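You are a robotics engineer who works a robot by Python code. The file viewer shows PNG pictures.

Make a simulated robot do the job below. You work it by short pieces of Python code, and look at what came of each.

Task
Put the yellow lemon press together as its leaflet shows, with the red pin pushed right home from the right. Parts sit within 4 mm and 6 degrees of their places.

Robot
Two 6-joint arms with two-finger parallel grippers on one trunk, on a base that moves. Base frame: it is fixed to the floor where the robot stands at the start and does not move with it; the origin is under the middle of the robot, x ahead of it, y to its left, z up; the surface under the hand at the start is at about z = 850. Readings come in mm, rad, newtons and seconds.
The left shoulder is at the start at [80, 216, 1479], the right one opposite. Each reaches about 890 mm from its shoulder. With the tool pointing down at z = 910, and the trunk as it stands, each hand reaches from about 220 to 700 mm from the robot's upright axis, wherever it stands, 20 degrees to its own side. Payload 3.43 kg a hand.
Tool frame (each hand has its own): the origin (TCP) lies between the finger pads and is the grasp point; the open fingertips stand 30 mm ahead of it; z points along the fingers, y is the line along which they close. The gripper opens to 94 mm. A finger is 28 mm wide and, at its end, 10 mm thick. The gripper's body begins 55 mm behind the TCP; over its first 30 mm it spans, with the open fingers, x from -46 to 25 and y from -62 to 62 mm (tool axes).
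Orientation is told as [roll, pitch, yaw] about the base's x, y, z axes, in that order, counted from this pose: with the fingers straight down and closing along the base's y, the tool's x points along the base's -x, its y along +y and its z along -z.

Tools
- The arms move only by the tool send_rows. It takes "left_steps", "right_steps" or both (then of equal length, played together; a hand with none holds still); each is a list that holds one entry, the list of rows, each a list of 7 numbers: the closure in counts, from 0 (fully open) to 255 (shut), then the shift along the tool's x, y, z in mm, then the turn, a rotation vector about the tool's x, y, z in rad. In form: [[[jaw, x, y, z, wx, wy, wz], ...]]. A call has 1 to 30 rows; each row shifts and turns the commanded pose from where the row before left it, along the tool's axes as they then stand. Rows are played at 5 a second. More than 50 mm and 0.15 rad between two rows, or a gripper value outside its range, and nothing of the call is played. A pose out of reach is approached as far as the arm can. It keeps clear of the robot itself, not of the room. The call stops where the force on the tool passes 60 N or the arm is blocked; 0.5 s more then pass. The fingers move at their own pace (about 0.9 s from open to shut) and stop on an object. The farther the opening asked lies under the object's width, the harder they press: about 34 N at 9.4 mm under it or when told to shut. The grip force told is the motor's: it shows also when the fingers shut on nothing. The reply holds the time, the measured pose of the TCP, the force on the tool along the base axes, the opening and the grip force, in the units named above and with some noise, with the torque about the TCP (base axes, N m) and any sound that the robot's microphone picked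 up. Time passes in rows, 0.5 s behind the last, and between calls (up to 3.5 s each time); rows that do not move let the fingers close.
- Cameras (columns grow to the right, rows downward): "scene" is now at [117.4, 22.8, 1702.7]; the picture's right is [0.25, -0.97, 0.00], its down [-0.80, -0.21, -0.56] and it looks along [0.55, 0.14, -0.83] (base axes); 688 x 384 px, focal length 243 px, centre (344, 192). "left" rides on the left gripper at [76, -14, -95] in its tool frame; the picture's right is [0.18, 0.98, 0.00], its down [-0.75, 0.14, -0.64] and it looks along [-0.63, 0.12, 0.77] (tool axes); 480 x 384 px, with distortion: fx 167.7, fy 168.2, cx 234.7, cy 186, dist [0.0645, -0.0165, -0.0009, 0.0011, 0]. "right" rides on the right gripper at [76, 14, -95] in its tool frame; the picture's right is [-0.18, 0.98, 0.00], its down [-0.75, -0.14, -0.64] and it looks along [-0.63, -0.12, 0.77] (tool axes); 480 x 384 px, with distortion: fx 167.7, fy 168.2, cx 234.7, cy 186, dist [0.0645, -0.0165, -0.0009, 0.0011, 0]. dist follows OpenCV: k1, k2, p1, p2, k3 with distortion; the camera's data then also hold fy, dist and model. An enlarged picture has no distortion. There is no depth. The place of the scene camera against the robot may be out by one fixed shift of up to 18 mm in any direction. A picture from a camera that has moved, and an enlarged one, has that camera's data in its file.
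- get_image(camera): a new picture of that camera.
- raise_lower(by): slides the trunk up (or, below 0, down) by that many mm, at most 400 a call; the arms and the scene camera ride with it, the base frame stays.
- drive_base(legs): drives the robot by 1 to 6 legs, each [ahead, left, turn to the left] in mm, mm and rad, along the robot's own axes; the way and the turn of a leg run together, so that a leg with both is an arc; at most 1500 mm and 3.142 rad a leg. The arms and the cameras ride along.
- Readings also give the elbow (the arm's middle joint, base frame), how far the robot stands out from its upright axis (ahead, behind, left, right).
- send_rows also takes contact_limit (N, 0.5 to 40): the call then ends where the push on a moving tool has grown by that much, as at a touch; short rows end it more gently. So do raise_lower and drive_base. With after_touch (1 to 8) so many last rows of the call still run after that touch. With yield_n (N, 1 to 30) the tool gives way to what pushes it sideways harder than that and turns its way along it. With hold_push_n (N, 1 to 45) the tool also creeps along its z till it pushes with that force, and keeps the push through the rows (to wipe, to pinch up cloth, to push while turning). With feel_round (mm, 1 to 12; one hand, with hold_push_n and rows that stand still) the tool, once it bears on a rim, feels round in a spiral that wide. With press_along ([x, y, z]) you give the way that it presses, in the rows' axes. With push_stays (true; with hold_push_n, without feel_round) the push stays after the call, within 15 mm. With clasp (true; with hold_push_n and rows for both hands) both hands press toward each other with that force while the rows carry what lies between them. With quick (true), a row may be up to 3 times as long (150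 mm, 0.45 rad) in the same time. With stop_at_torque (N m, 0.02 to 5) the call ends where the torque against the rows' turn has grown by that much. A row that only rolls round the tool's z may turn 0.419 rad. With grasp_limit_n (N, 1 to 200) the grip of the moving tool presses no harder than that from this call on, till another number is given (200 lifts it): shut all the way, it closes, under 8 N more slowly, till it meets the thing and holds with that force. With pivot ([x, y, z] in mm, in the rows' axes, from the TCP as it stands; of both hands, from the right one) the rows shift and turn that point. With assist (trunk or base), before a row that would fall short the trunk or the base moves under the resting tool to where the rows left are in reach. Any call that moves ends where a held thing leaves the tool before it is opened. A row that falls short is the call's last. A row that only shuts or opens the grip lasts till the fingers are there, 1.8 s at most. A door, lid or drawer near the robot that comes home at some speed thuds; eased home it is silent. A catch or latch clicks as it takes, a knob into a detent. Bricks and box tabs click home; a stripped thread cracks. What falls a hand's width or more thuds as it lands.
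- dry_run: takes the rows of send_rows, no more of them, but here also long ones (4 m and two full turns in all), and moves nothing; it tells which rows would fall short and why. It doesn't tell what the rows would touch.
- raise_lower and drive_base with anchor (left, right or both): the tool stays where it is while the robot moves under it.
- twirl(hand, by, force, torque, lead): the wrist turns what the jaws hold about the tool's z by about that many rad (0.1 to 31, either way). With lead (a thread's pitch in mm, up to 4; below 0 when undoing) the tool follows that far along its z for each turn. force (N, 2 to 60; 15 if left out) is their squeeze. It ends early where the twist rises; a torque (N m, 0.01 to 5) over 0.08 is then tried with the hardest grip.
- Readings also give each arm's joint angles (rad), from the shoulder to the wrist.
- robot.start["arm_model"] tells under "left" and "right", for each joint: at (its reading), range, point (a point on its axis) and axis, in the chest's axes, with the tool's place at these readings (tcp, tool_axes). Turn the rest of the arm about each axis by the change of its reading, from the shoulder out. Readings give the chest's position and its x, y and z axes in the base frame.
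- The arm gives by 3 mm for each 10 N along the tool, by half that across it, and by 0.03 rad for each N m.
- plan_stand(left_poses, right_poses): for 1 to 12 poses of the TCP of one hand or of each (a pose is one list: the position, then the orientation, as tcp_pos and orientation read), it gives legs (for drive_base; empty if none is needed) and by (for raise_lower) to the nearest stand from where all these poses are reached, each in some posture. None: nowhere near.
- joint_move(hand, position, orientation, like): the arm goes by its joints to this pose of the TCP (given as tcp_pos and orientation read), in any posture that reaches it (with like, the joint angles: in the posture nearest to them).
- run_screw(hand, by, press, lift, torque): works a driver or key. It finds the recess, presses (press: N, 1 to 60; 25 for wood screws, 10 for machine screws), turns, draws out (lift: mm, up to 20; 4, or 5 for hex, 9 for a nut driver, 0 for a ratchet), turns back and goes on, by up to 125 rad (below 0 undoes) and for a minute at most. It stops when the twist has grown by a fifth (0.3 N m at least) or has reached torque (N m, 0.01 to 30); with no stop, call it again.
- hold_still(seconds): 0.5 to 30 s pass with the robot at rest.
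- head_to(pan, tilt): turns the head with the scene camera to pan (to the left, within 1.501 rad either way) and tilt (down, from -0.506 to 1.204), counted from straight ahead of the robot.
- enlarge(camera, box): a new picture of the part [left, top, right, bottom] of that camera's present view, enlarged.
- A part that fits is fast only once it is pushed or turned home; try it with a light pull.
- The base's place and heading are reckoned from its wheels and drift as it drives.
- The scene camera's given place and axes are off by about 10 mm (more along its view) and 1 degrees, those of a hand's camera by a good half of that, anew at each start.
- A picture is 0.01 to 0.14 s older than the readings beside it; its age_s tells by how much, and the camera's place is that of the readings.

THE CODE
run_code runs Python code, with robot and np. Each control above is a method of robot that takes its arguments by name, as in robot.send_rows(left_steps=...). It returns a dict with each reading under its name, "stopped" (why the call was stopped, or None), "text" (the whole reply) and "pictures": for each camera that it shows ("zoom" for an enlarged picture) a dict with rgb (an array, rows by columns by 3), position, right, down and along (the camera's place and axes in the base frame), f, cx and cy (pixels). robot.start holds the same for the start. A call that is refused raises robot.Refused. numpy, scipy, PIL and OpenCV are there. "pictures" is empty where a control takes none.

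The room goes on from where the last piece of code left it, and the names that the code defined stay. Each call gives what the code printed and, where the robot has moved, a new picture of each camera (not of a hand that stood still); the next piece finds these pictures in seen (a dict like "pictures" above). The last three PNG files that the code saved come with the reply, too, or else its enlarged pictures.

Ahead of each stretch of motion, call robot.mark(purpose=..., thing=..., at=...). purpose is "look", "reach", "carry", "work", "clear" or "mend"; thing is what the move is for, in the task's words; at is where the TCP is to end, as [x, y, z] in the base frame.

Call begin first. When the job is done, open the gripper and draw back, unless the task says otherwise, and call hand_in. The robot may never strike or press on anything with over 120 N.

Request:
begin()

```text
The code runs in /workdir/runs/start0.
clock: 0.0
left_tcp_pos: [281.4, 431.5, 999.5]
left_orientation: [0.001, 0.001, 0.001]
left_contact_force: [0.0, -0.2, -0.1]
left_ft_torque: [0.0, 0.0, 0.0]
left_opening: 94.3
left_finger_force: 0.1
left_joint angles: [0.822, -0.133, 0.0, 2.105, 0.0, -1.97, -0.822]
left_elbow: [72.7, 207.7, 1115.9]
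right_tcp_pos: [607.2, 114.2, 1199.1]
right_orientation: [0.0, 0.0, 0.0]
right_contact_force: [-0.7, -0.3, -0.1]
right_ft_torque: [0.01, -0.01, 0.0]
right_opening: 94.1
right_finger_force: 0.0
right_joint angles: [-0.56, 0.963, 0.0, 1.047, 0.0, -2.011, 0.56]
right_elbow: [351.8, -46.9, 1304.9]
trunk travel left (down, up): [-811.0, 29.0]
robot x, y, heading: [-1.2, 0.9, -0.002]
stands out: [661.0, 332.0, 494.0, 312.0]
chest position: [-0.1, -0.1, 1479.2]
chest axes: [[1.0, 0.0, -0.0002], [0.0, 1.0, -0.0001], [0.0002, 0.0001, 1.0]]
head pan, tilt: [0.253, 0.972]
at 0 s; pictures: scene, right, left
```

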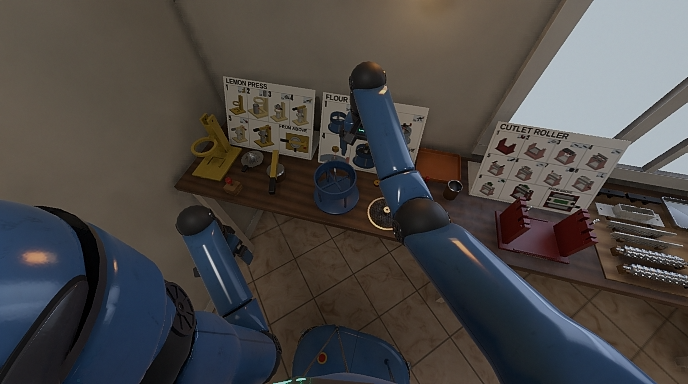

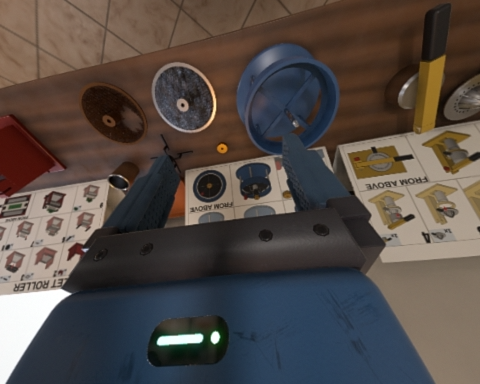

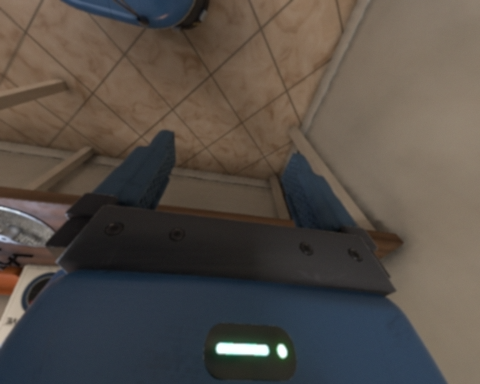

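```python
from PIL import Image
import cv2
def save(p,name,scale=1):
    im=Image.fromarray(p['rgb'] if isinstance(p,dict) else p)
    if scale!=1: im=im.resize((int(im.width*scale),int(im.height*scale)),Image.LANCZOS)
    im.save(name)
r=robot.enlarge(camera='scene',box=[215,70,325,165]); z1=r['pictures']['zoom']; print(r['text']); print(z1['rgb'].shape)
save(z1,'a.png')
r=robot.enlarge(camera='scene',box=[180,105,300,205]); z2=r['pictures']['zoom']
save(z2,'b.png')
print({k:v for k,v in z2.items() if k!='rgb'})
print(robot.start.keys()); print(robot.start['arm_model'])
```

```text
4.04 times; it has an f, cx and cy of its own
(384, 688, 3)
{'position': array([ 117.4,   22.8, 1702.7]), 'right': array([ 2.503e-01, -9.682e-01,  1.000e-04]), 'down': array([-0.8   , -0.2069, -0.5632]), 'along': array([ 0.5452,  0.1409, -0.8263]), 'f': 933.7, 'cx': 743.4, 'cy': 334.1, 'age_s': 0.025}
dict_keys(['stopped', 'text', 'clock', 'left_tcp_pos', 'left_orientation', 'left_contact_force', 'left_ft_torque', 'left_opening', 'left_finger_force', 'left_joint angles', 'left_elbow', 'right_tcp_pos', 'right_orientation', 'right_contact_force', 'right_ft_torque', 'right_opening', 'right_finger_force', 'right_joint angles', 'right_elbow', 'trunk travel left (down, up)', 'robot x, y, heading', 'stands out', 'chest position', 'chest axes', 'head pan, tilt', 'pictures', 'arm_model'])
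{'left': {'at': [0.82188, -0.13247, 0.0, 2.10399, -0.00035, -1.97135, -0.8224], 'range': [[-1.8675, 1.8675], [-1.15192, 2.16421], [0.0, 0.0], [0.03491, 2.56563], [-2.86234, 2.86234], [-2.00713, 2.00713], [-3.00197, 3.00197]], 'point': [[79.7, 215.5, 102.1], [79.7, 215.5, 0.3], [69.9, 204.9, -107.5], [72.1, 207.3, -363.9], [145.7, 286.4, -358.3], [281.0, 432.0, -274.0], [281.0, 432.0, -344.0]], 'axis': [[-0.0002, -0.0001, 1.0], [0.7324, -0.6808, 0.0001], [0.0, 0.0, 0.0], [0.7324, -0.6808, 0.0001], [-0.6268, -0.6744, -0.3903], [0.7325, -0.6808, -0.0002], [-0.0002, -0.0004, 1.0]], 'slides': [False, False, False, False, False, False, False], 'tcp': [281.0, 432.1, -479.0], 'tool_axes': [[-1.0, 0.0004, -0.0002], [0.0004, 1.0, 0.0004], [0.0002, 0.0004, -1.0]]}, 'right': {'at': [-0.56077, 0.96272, 0.0, 1.04737, 0.0, -2.00992, 0.56077], 'range': [[-1.8675, 1.8675], [-1.15192, 2.16421], [0.0, 0.0], [0.03491, 2.56563], [-2.86234, 2.86234], [-2.00713, 2.00713], [-3.00197, 3.00197]], 'point': [[79.7, -215.8, 102.1], [79.7, -215.8, 0.2], [155.3, -168.3, -61.9], [349.6, -46.3, -176.4], [440.8, 10.9, -166.6], [606.3, 114.9, -74.7], [606.3, 114.9, -144.7]], 'axis': [[0.0002, 0.0001, -1.0], [0.5318, -0.8469, 0.0], [0.0, 0.0, 0.0], [0.5318, -0.8469, 0.0], [0.7664, 0.4812, 0.4256], [0.5318, -0.8469, 0.0], [0.0004, 0.0002, -1.0]], 'slides': [False, False, False, False, False, False, False], 'tcp': [606.3, 114.9, -279.7], 'tool_axes': [[-1.0, 0.0001, -0.0004], [0.0001, 1.0, 0.0002], [0.0004, 0.0002, -1.0]]}}
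at 0 s; pictures: a.png, b.png
```

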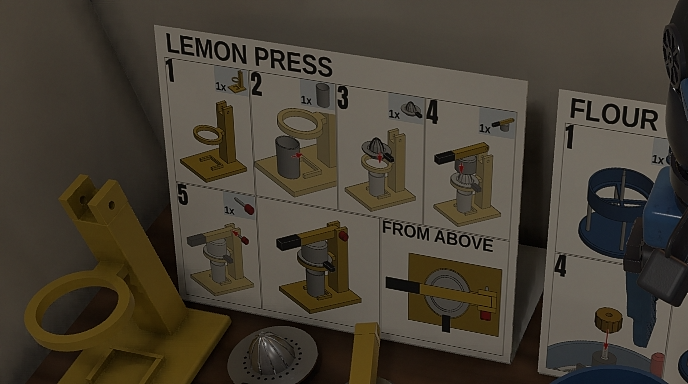

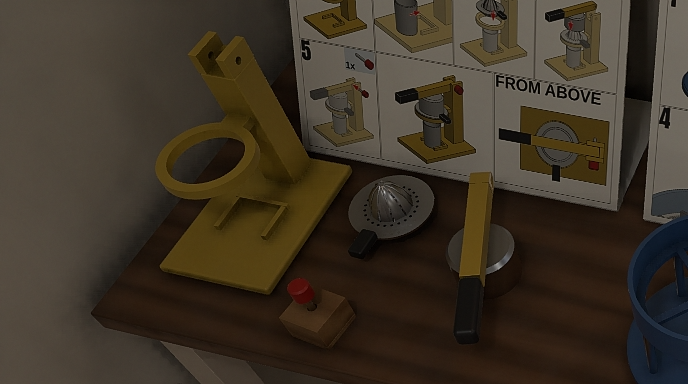

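```python
def zoom(cam,box,name=None,scale=1,gain=1):
    r=robot.enlarge(camera=cam,box=box); z=r['pictures']['zoom']
    if name:
        a=z['rgb']
        if gain!=1: a=(255*(np.clip(a/255.*gain,0,1))**0.85).astype(np.uint8)
        save(a,name,scale)
    return z
z=zoom('scene',[220,80,275,118],'a.png',2,1.5)
z=zoom('scene',[265,85,320,125],'b.png',2,1.5)
z=zoom('scene',[222,112,322,162],'c.png',2,1.5)
```

```text
at 0 s; pictures: a.png, b.png, c.png
```

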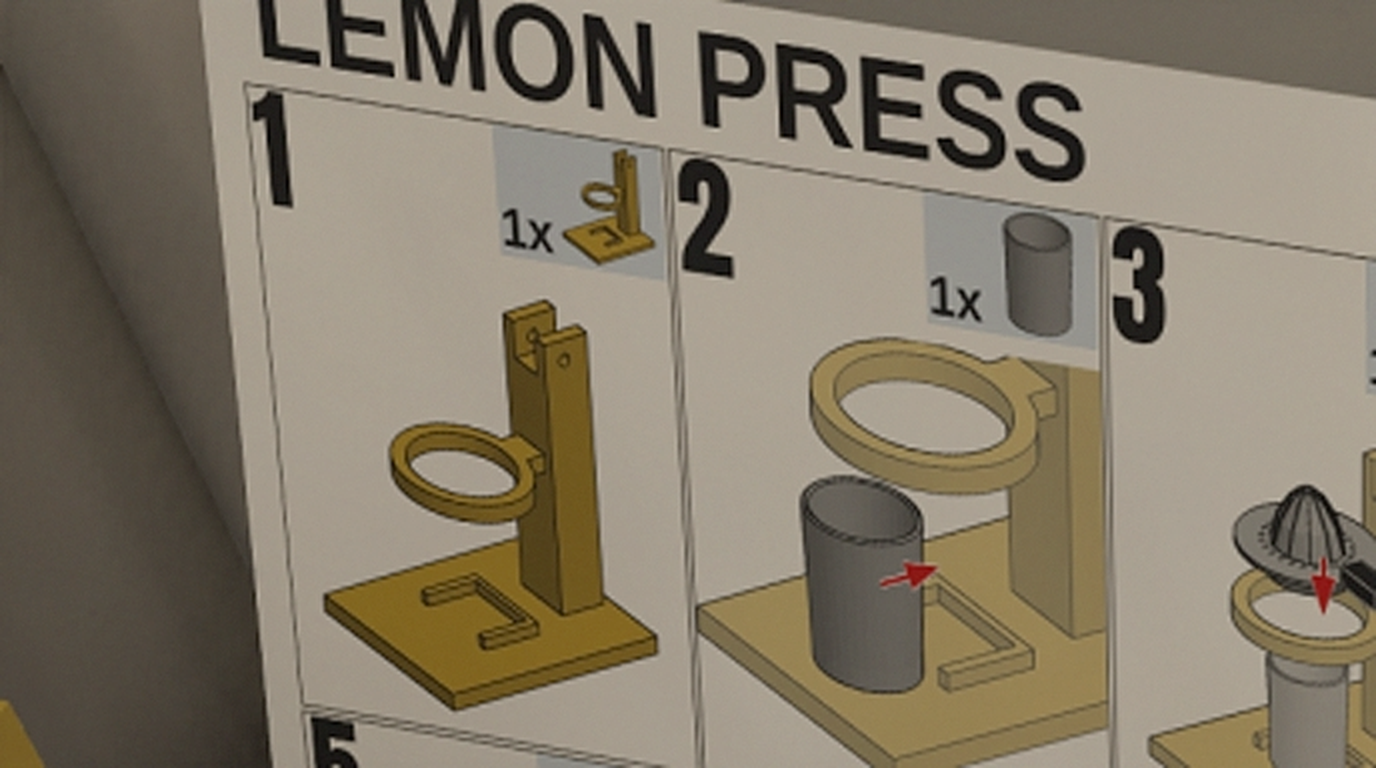

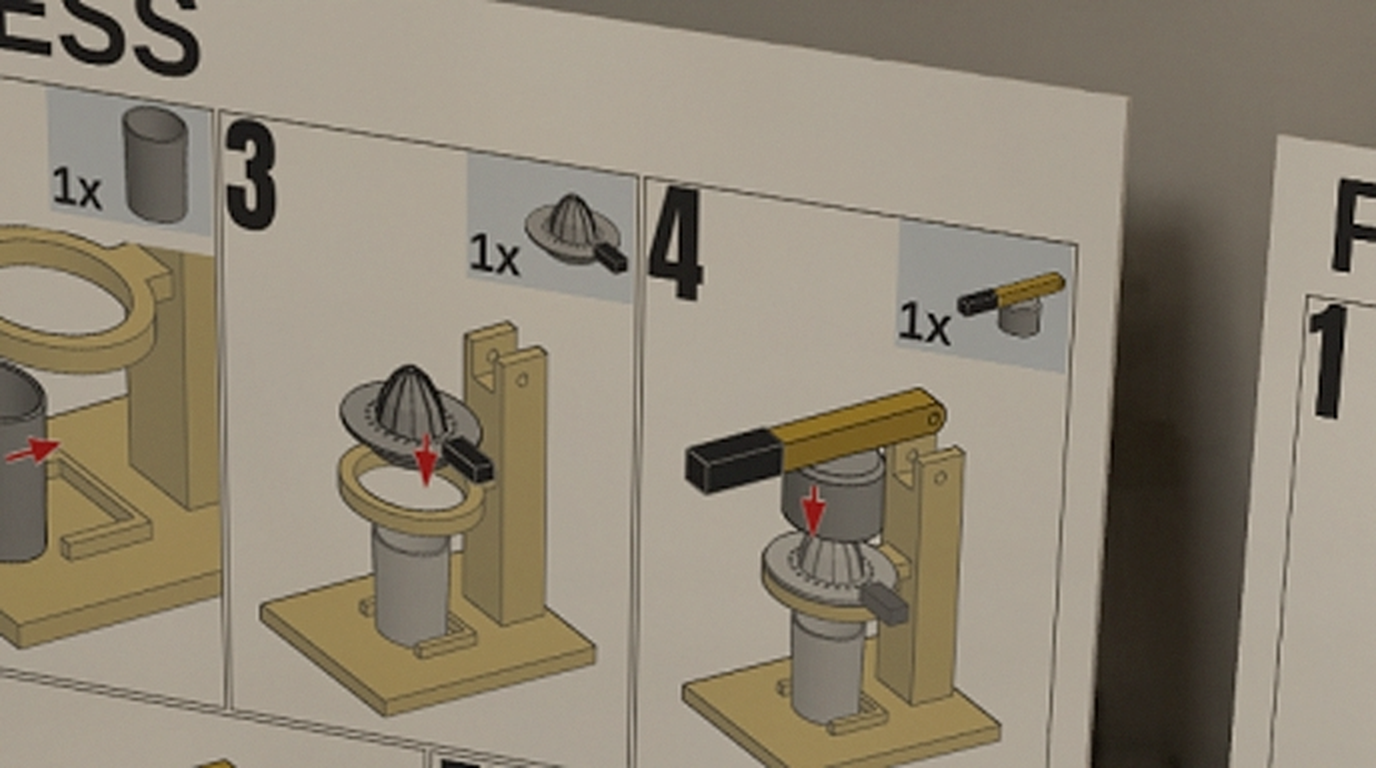

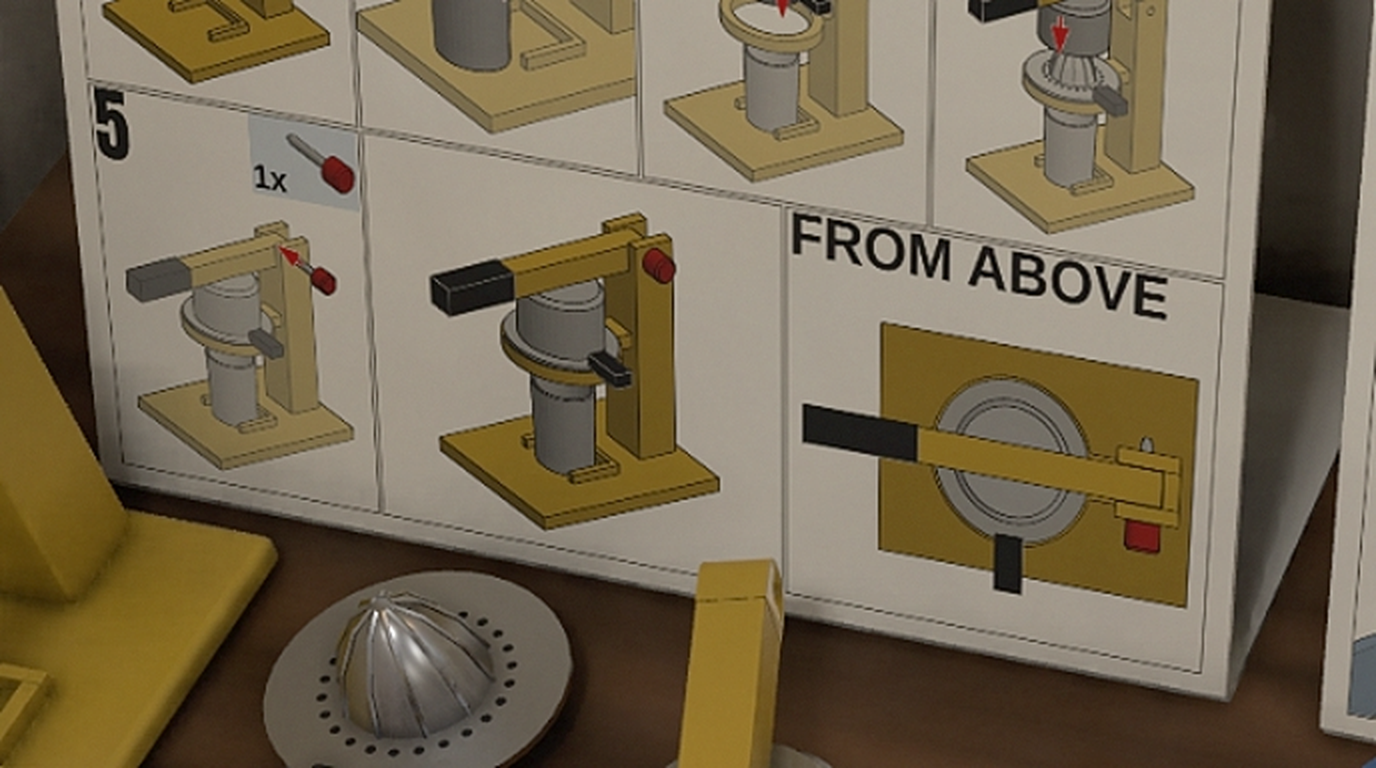

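```python
z=zoom('scene',[300,130,500,245],'a.png',2,1.5)
z=zoom('scene',[420,160,490,215],'b.png',2,1.5)
z=zoom('right',[60,110,200,220],'c.png',2,1.3)
```

```text
at 0 s; pictures: a.png, b.png, c.png
```

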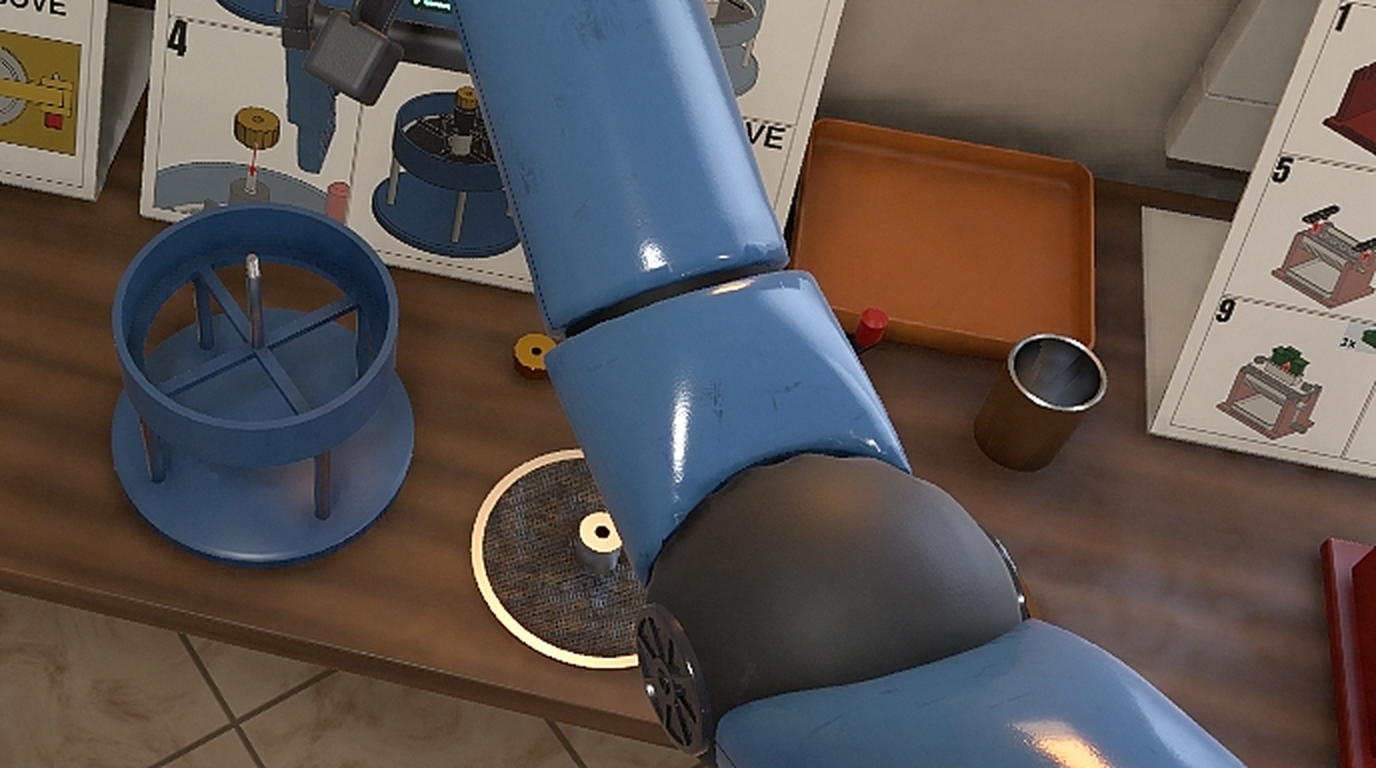

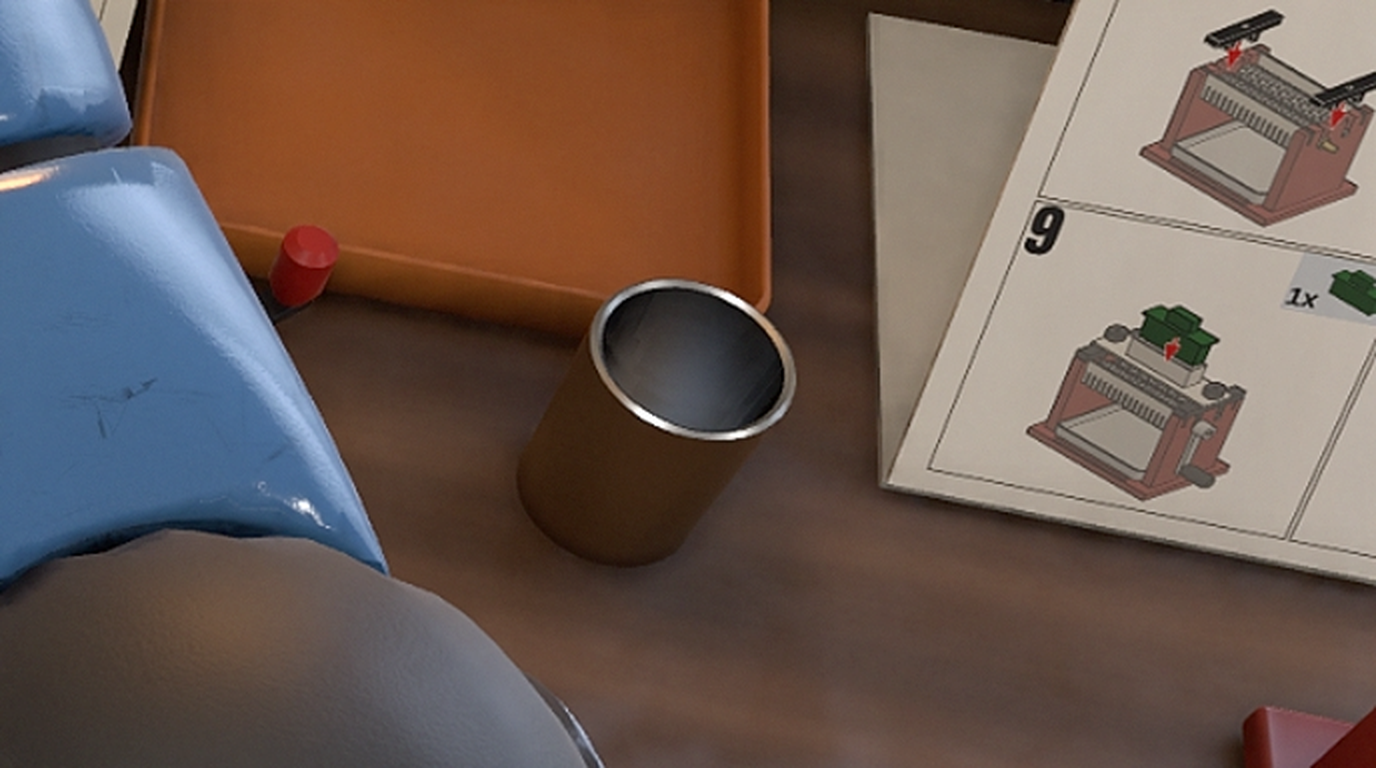

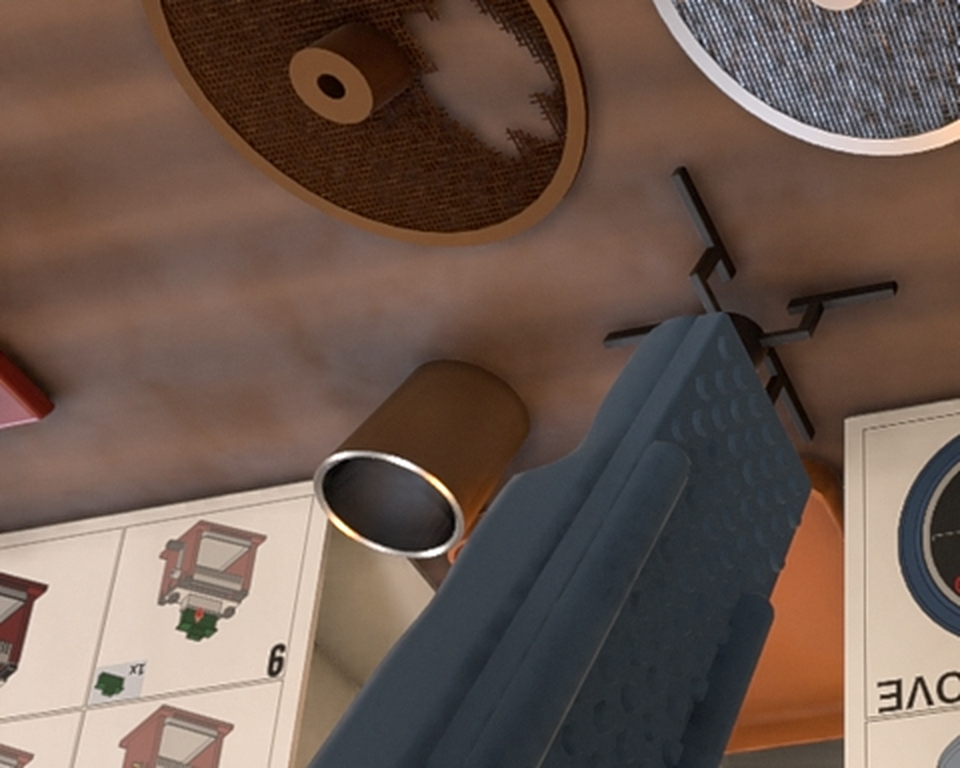

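```python
z=zoom('scene',[480,150,688,310],'a.png',2,1.3)
zr1=zoom('right',[360,0,480,140],'b.png',2,1.2)
zr2=zoom('right',[330,130,480,260],None)
save(np.rot90(zr2['rgb'],2).copy(),'c.png',2)
S0=robot.start['pictures']
for k in S0: print(k,{a:b for a,b in S0[k].items() if a!='rgb'})
```

```text
scene {'position': array([ 117.4,   22.8, 1702.7]), 'right': array([ 2.503e-01, -9.682e-01,  1.000e-04]), 'down': array([-0.8   , -0.2069, -0.5632]), 'along': array([ 0.5452,  0.1409, -0.8263]), 'f': 243.2, 'cx': 344.0, 'cy': 192.0, 'age_s': 0.025}
right {'position': array([ 531.6,  129.2, 1292.9]), 'right': array([ 1.835e-01,  9.830e-01, -2.000e-04]), 'down': array([ 0.7528, -0.1405,  0.6431]), 'along': array([ 0.6321, -0.1181, -0.7658]), 'f': 167.7, 'cx': 234.7, 'cy': 186.0, 'fy': 168.2, 'dist': array([ 0.0645, -0.0165, -0.0009,  0.0011,  0.    ]), 'model': 'radial', 'age_s': 0.038}
left {'position': array([ 205.7,  417.1, 1094.2]), 'right': array([-0.1834,  0.9831,  0.0019]), 'down': array([0.7537, 0.1393, 0.6422]), 'along': array([ 0.6311,  0.1193, -0.7664]), 'f': 167.7, 'cx': 234.7, 'cy': 186.0, 'fy': 168.2, 'dist': array([ 0.0645, -0.0165, -0.0009,  0.0011,  0.    ]), 'model': 'radial', 'age_s': 0.045}
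at 0 s; pictures: a.png, b.png, c.png
```

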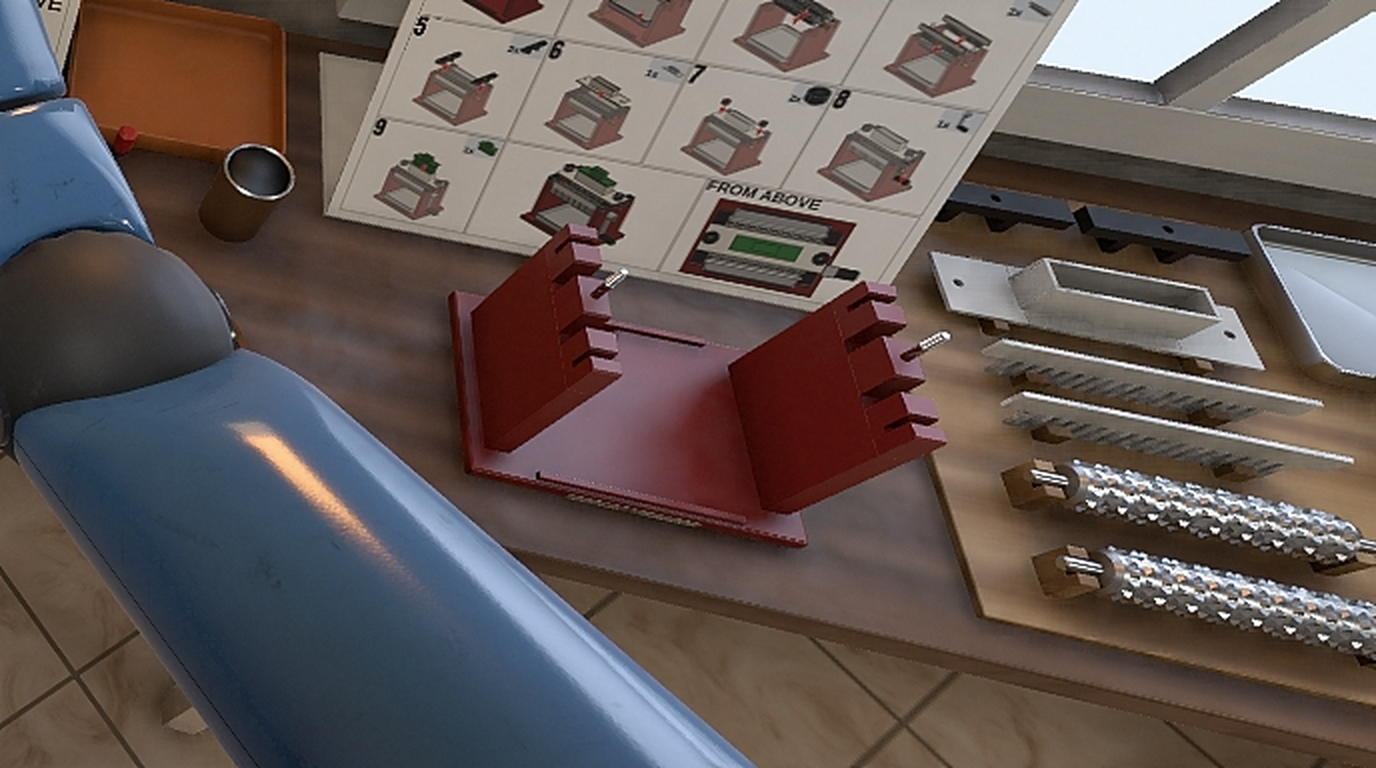

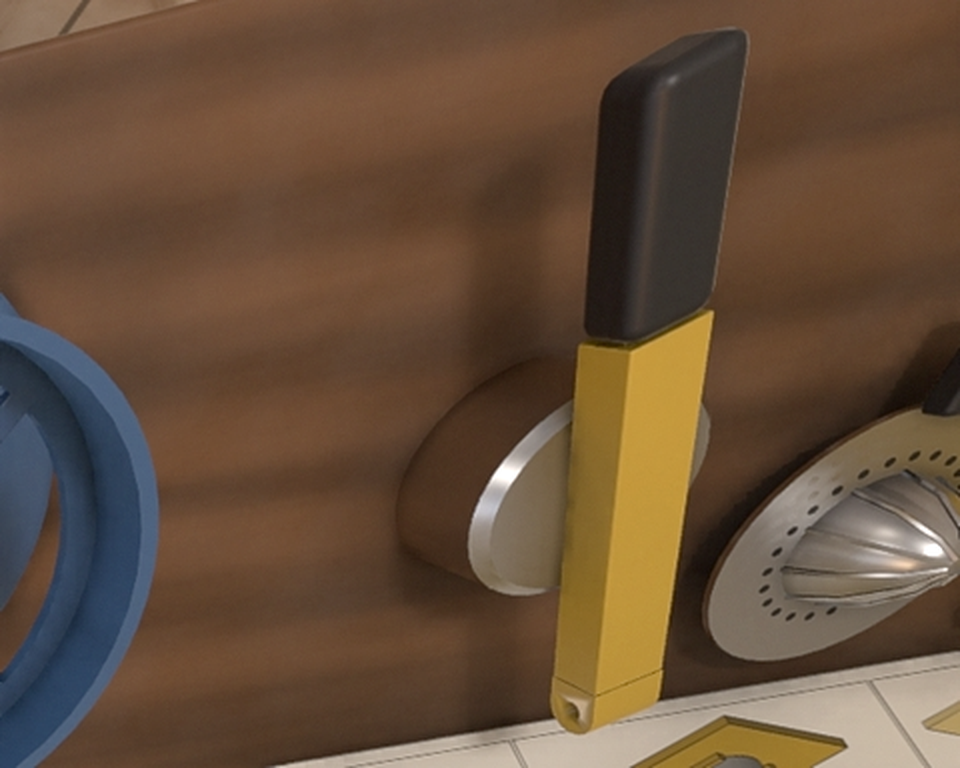

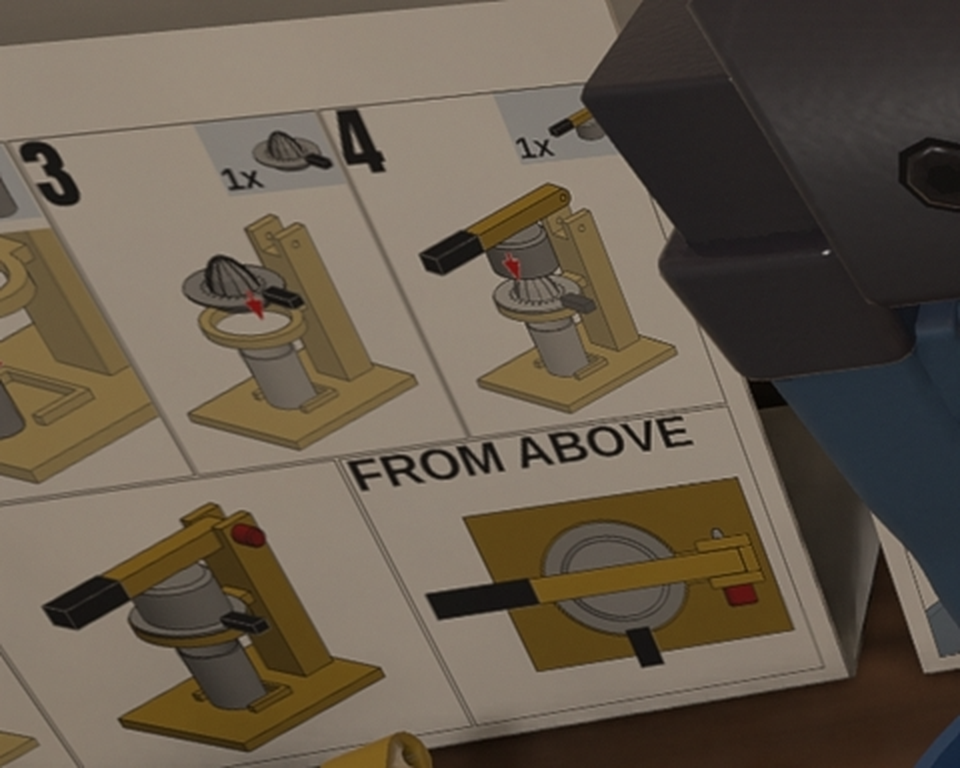

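```python
from scipy.spatial.transform import Rotation as Rot
from scipy.optimize import least_squares
np.set_printoptions(precision=3,suppress=True,linewidth=150)
def Rcam(p):
    M=np.array([p['right'],p['down'],p['along']],float).T
    U,_,Vt=np.linalg.svd(M); return U@Vt
def ray(p,u,v):
    if p.get('dist') is not None:
        K=np.array([[p['f'],0,p['cx']],[0,p.get('fy',p['f']),p['cy']],[0,0,1]])
        x,y=cv2.undistortPoints(np.array([[[u,v]]],float),K,np.array(p['dist'],float))[0,0]
    else:
        x=(u-p['cx'])/p['f']; y=(v-p['cy'])/p.get('fy',p['f'])
    d=Rcam(p)@np.array([x,y,1.]); return np.array(p['position'],float),d/np.linalg.norm(d)
def onz(p,u,v,z):
    o,d=ray(p,u,v); return o+d*(z-o[2])/d[2]
def proj(p,X):
    X=np.atleast_2d(np.array(X,float)); c=(X-p['position'])@Rcam(p)
    if p.get('dist') is not None:
        K=np.array([[p['f'],0,p['cx']],[0,p.get('fy',p['f']),p['cy']],[0,0,1]])
        return cv2.projectPoints(c,np.zeros(3),np.zeros(3),K,np.array(p['dist'],float))[0][:,0]
    return np.c_[c[:,0]/c[:,2]*p['f']+p['cx'],c[:,1]/c[:,2]*p.get('fy',p['f'])+p['cy']]
def tri(obs):
    A=np.zeros((3,3));b=np.zeros(3);rs=[ray(*o) for o in obs]
    for o,d in rs:
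        M=np.eye(3)-np.outer(d,d);A+=M;b+=M@o
    X=np.linalg.solve(A,b)
    return X,[float(np.linalg.norm(np.cross(X-o,d))) for o,d in rs]
s1=zoom('scene',[185,108,245,172],'a.png',2,1.6)
s2=zoom('scene',[185,140,290,200],'b.png',2,1.6)
s3=zoom('scene',[420,160,490,215],None)
r3=zoom('right',[90,150,160,206],'c.png',2,1.3)
for z in (s1,s2,s3,r3): print({a:b for a,b in z.items() if a in('f','cx','cy','fy')})
```

```text
{'f': 1458.9, 'cx': 1118.0, 'cy': 504.0}
{'f': 1556.2, 'cx': 1025.6, 'cy': 332.8}
{'f': 1697.7, 'cx': -431.0, 'cy': 223.4}
{'f': 1169.7, 'cx': 985.0, 'cy': 246.4}
at 0 s; pictures: a.png, b.png, c.png
```

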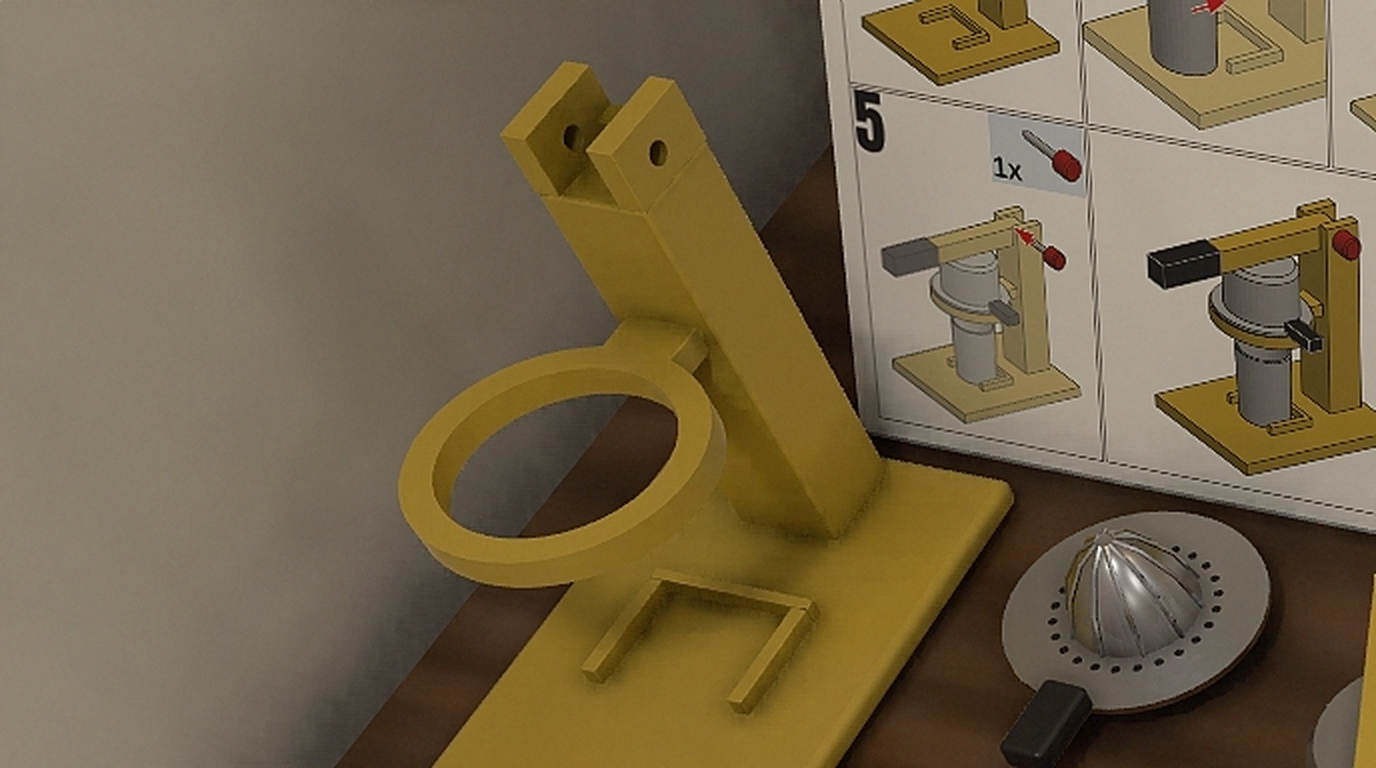

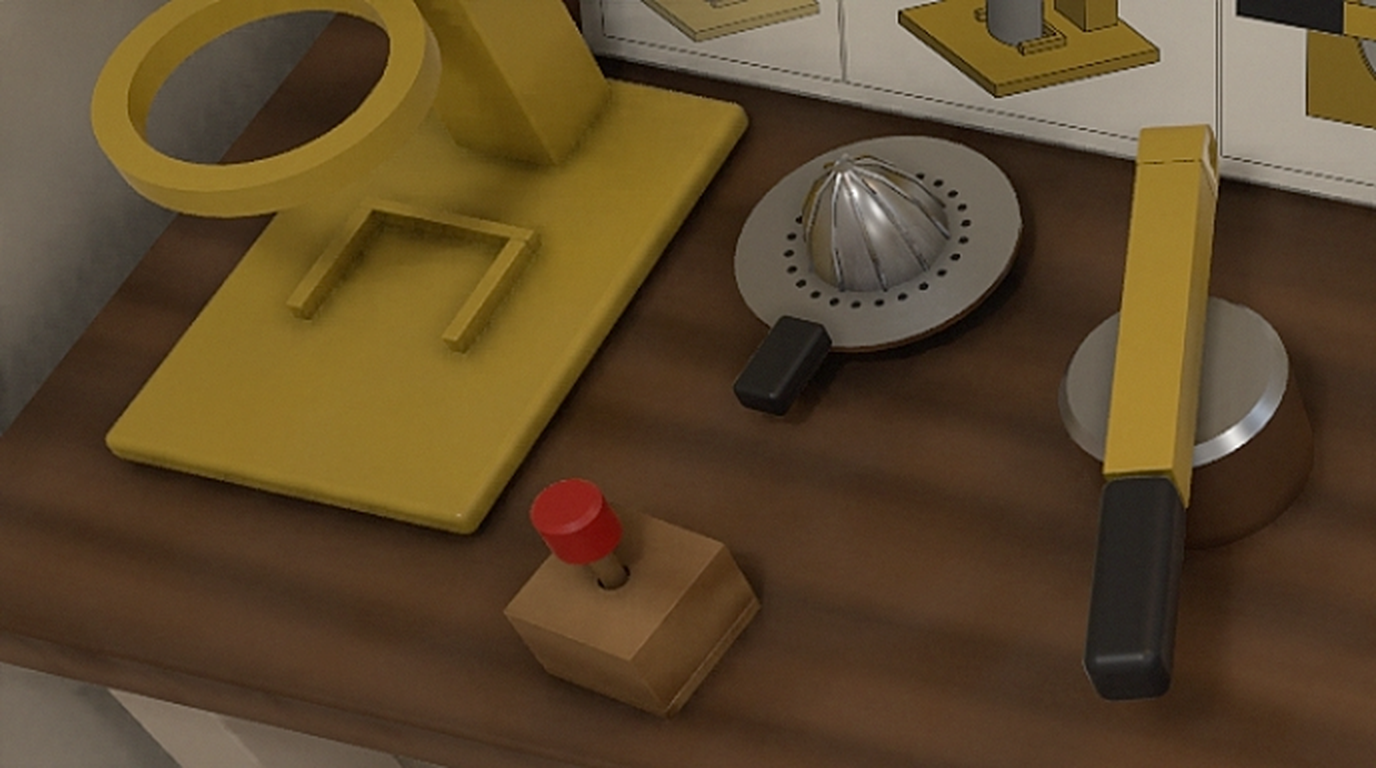

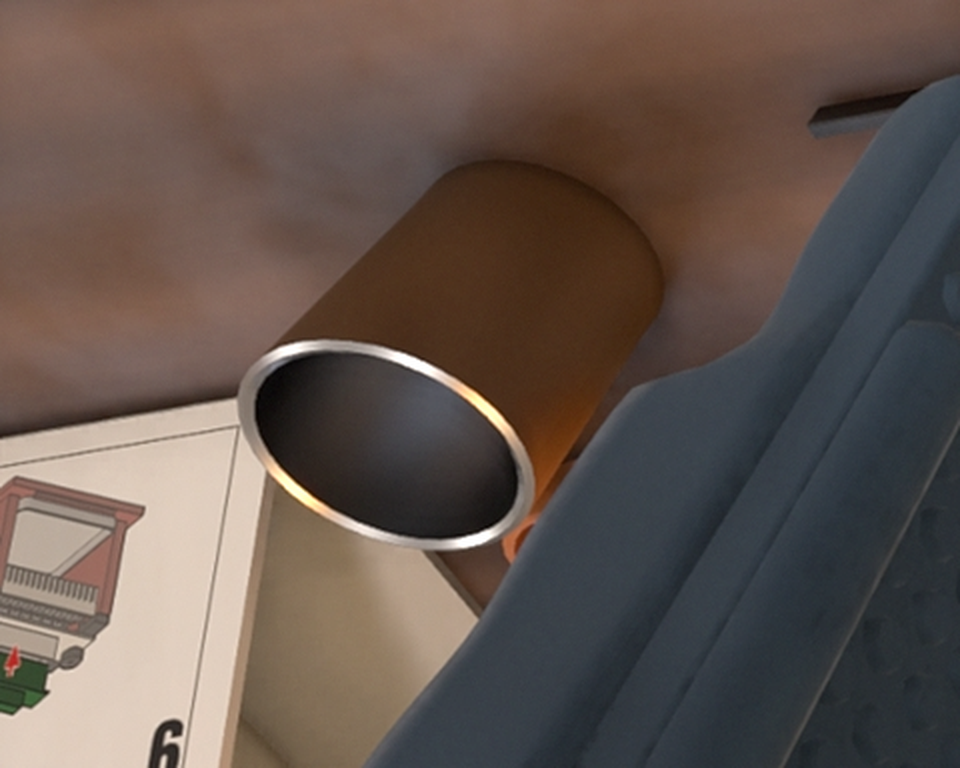

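```python
def P(p,u,v,z): return onz(p,u/2,v/2,z)
def hz(p,u,v,xy):
    o,d=ray(p,u/2,v/2); t=((np.array(xy[:2])-o[:2])@d[:2])/(d[:2]@d[:2]); return o+d*t
print('cup rim',tri([(s3,693/2,360/2),(r3,387/2,445/2)]))
print('cone tip',tri([(s2,845/2,160/2),(zr1,955/2,572/2)]))
print('lever corner A',tri([(s2,1106/2,472/2),(zr1,712/2,311/2)]))
print('lever corner B',tri([(s2,1171/2,472/2),(zr1,628/2,349/2)]))
print('lever line A',tri([(s2,1138/2,163/2),(zr1,663/2,670/2)]))
print('lever line B',tri([(s2,1201/2,160/2),(zr1,595/2,696/2)]))
print('base top corners')
for uv in [(107,437),(470,520),(745,105)]: print(P(s2,*uv,862))
print('base bottom'); 
for uv in [(112,455),(472,535),(750,125)]: print(P(s2,*uv,850))
print('column foot'); 
c1=P(s1,836,541,862);c2=P(s1,886,468,862);c0=P(s1,742,520,862);print(c0,c1,c2)
print('top',hz(s1,611,152,c1),hz(s1,673,78,c2),'slot',hz(s1,647,213,c1))
print('fence',[P(s1,*uv,868) for uv in [(582,668),(598,672),(655,569),(817,600),(726,699),(744,702)]])
print('block bottom',[P(s2,*uv,850) for uv in [(548,672),(668,717),(762,603)]])
print('table edge',[P(s2,*uv,850) for uv in [(0,630),(560,760),(0,437),(340,15)]])
print('leaflet foot',[P(s2,*uv,850) for uv in [(590,55),(1376,208)]])
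```

```text
cup rim (array([ 785.566, -269.423,  898.915]), [4.24943055283532, 4.249430552835342])
cone tip (array([725.451, 601.76 , 924.996]), [3.2559615630405765, 3.2559615630407652])
lever corner A (array([616.619, 453.524, 941.673]), [0.09260732730823039, 0.09260732730821511])
lever corner B (array([622.691, 434.952, 940.236]), [0.19412918593590875, 0.1941291859359455])
lever line A (array([731.53 , 491.419, 948.045]), [2.1861158793107784, 2.1861158793106257])
lever line B (array([737.423, 471.47 , 948.595]), [2.2736271747910823, 2.2736271747907484])
base top corners
[596.809 837.625 862.   ]
[596.075 697.886 862.   ]
[795.019 700.61  862.   ]
base bottom
[597.074 842.865 850.   ]
[597.342 703.487 850.   ]
[795.731 703.494 850.   ]
column foot
[749.94 793.5  862.  ] [749.093 751.944 862.   ] [789.714 752.884 862.   ]
top [ 748.406  752.539 1051.395] [ 788.683  753.832 1050.852] slot [ 748.655  752.323 1025.111]
fence [array([662.256, 805.998, 868.   ]), array([662.007, 799.074, 868.   ]), array([713.894, 806.818, 868.   ]), array([715.151, 738.081, 868.   ]), array([662.203, 745.482, 868.   ]), array([662.577, 738.208, 868.   ])]
block bottom [array([552.978, 649.355, 850.   ]), array([546.781, 602.112, 850.   ]), array([596.215, 594.113, 850.   ])]
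table edge [array([522.401, 835.325, 850.   ]), array([522.864, 627.839, 850.   ]), array([594.303, 885.406, 850.   ]), array([809.117, 884.859, 850.   ])]
leaflet foot [array([813.833, 780.357, 850.   ]), array([815.316, 460.124, 850.   ])]
at 0 s; pictures: none, as the robot has not moved
```

```python
l1=zoom('left',[240,0,420,200],'a.png',2,1.2)
s4=zoom('scene',[150,170,300,300],'b.png',2,1.6)
s5=zoom('scene',[320,55,410,165],'c.png',2,1.6)
```

```text
at 0 s; pictures: a.png, b.png, c.png
```

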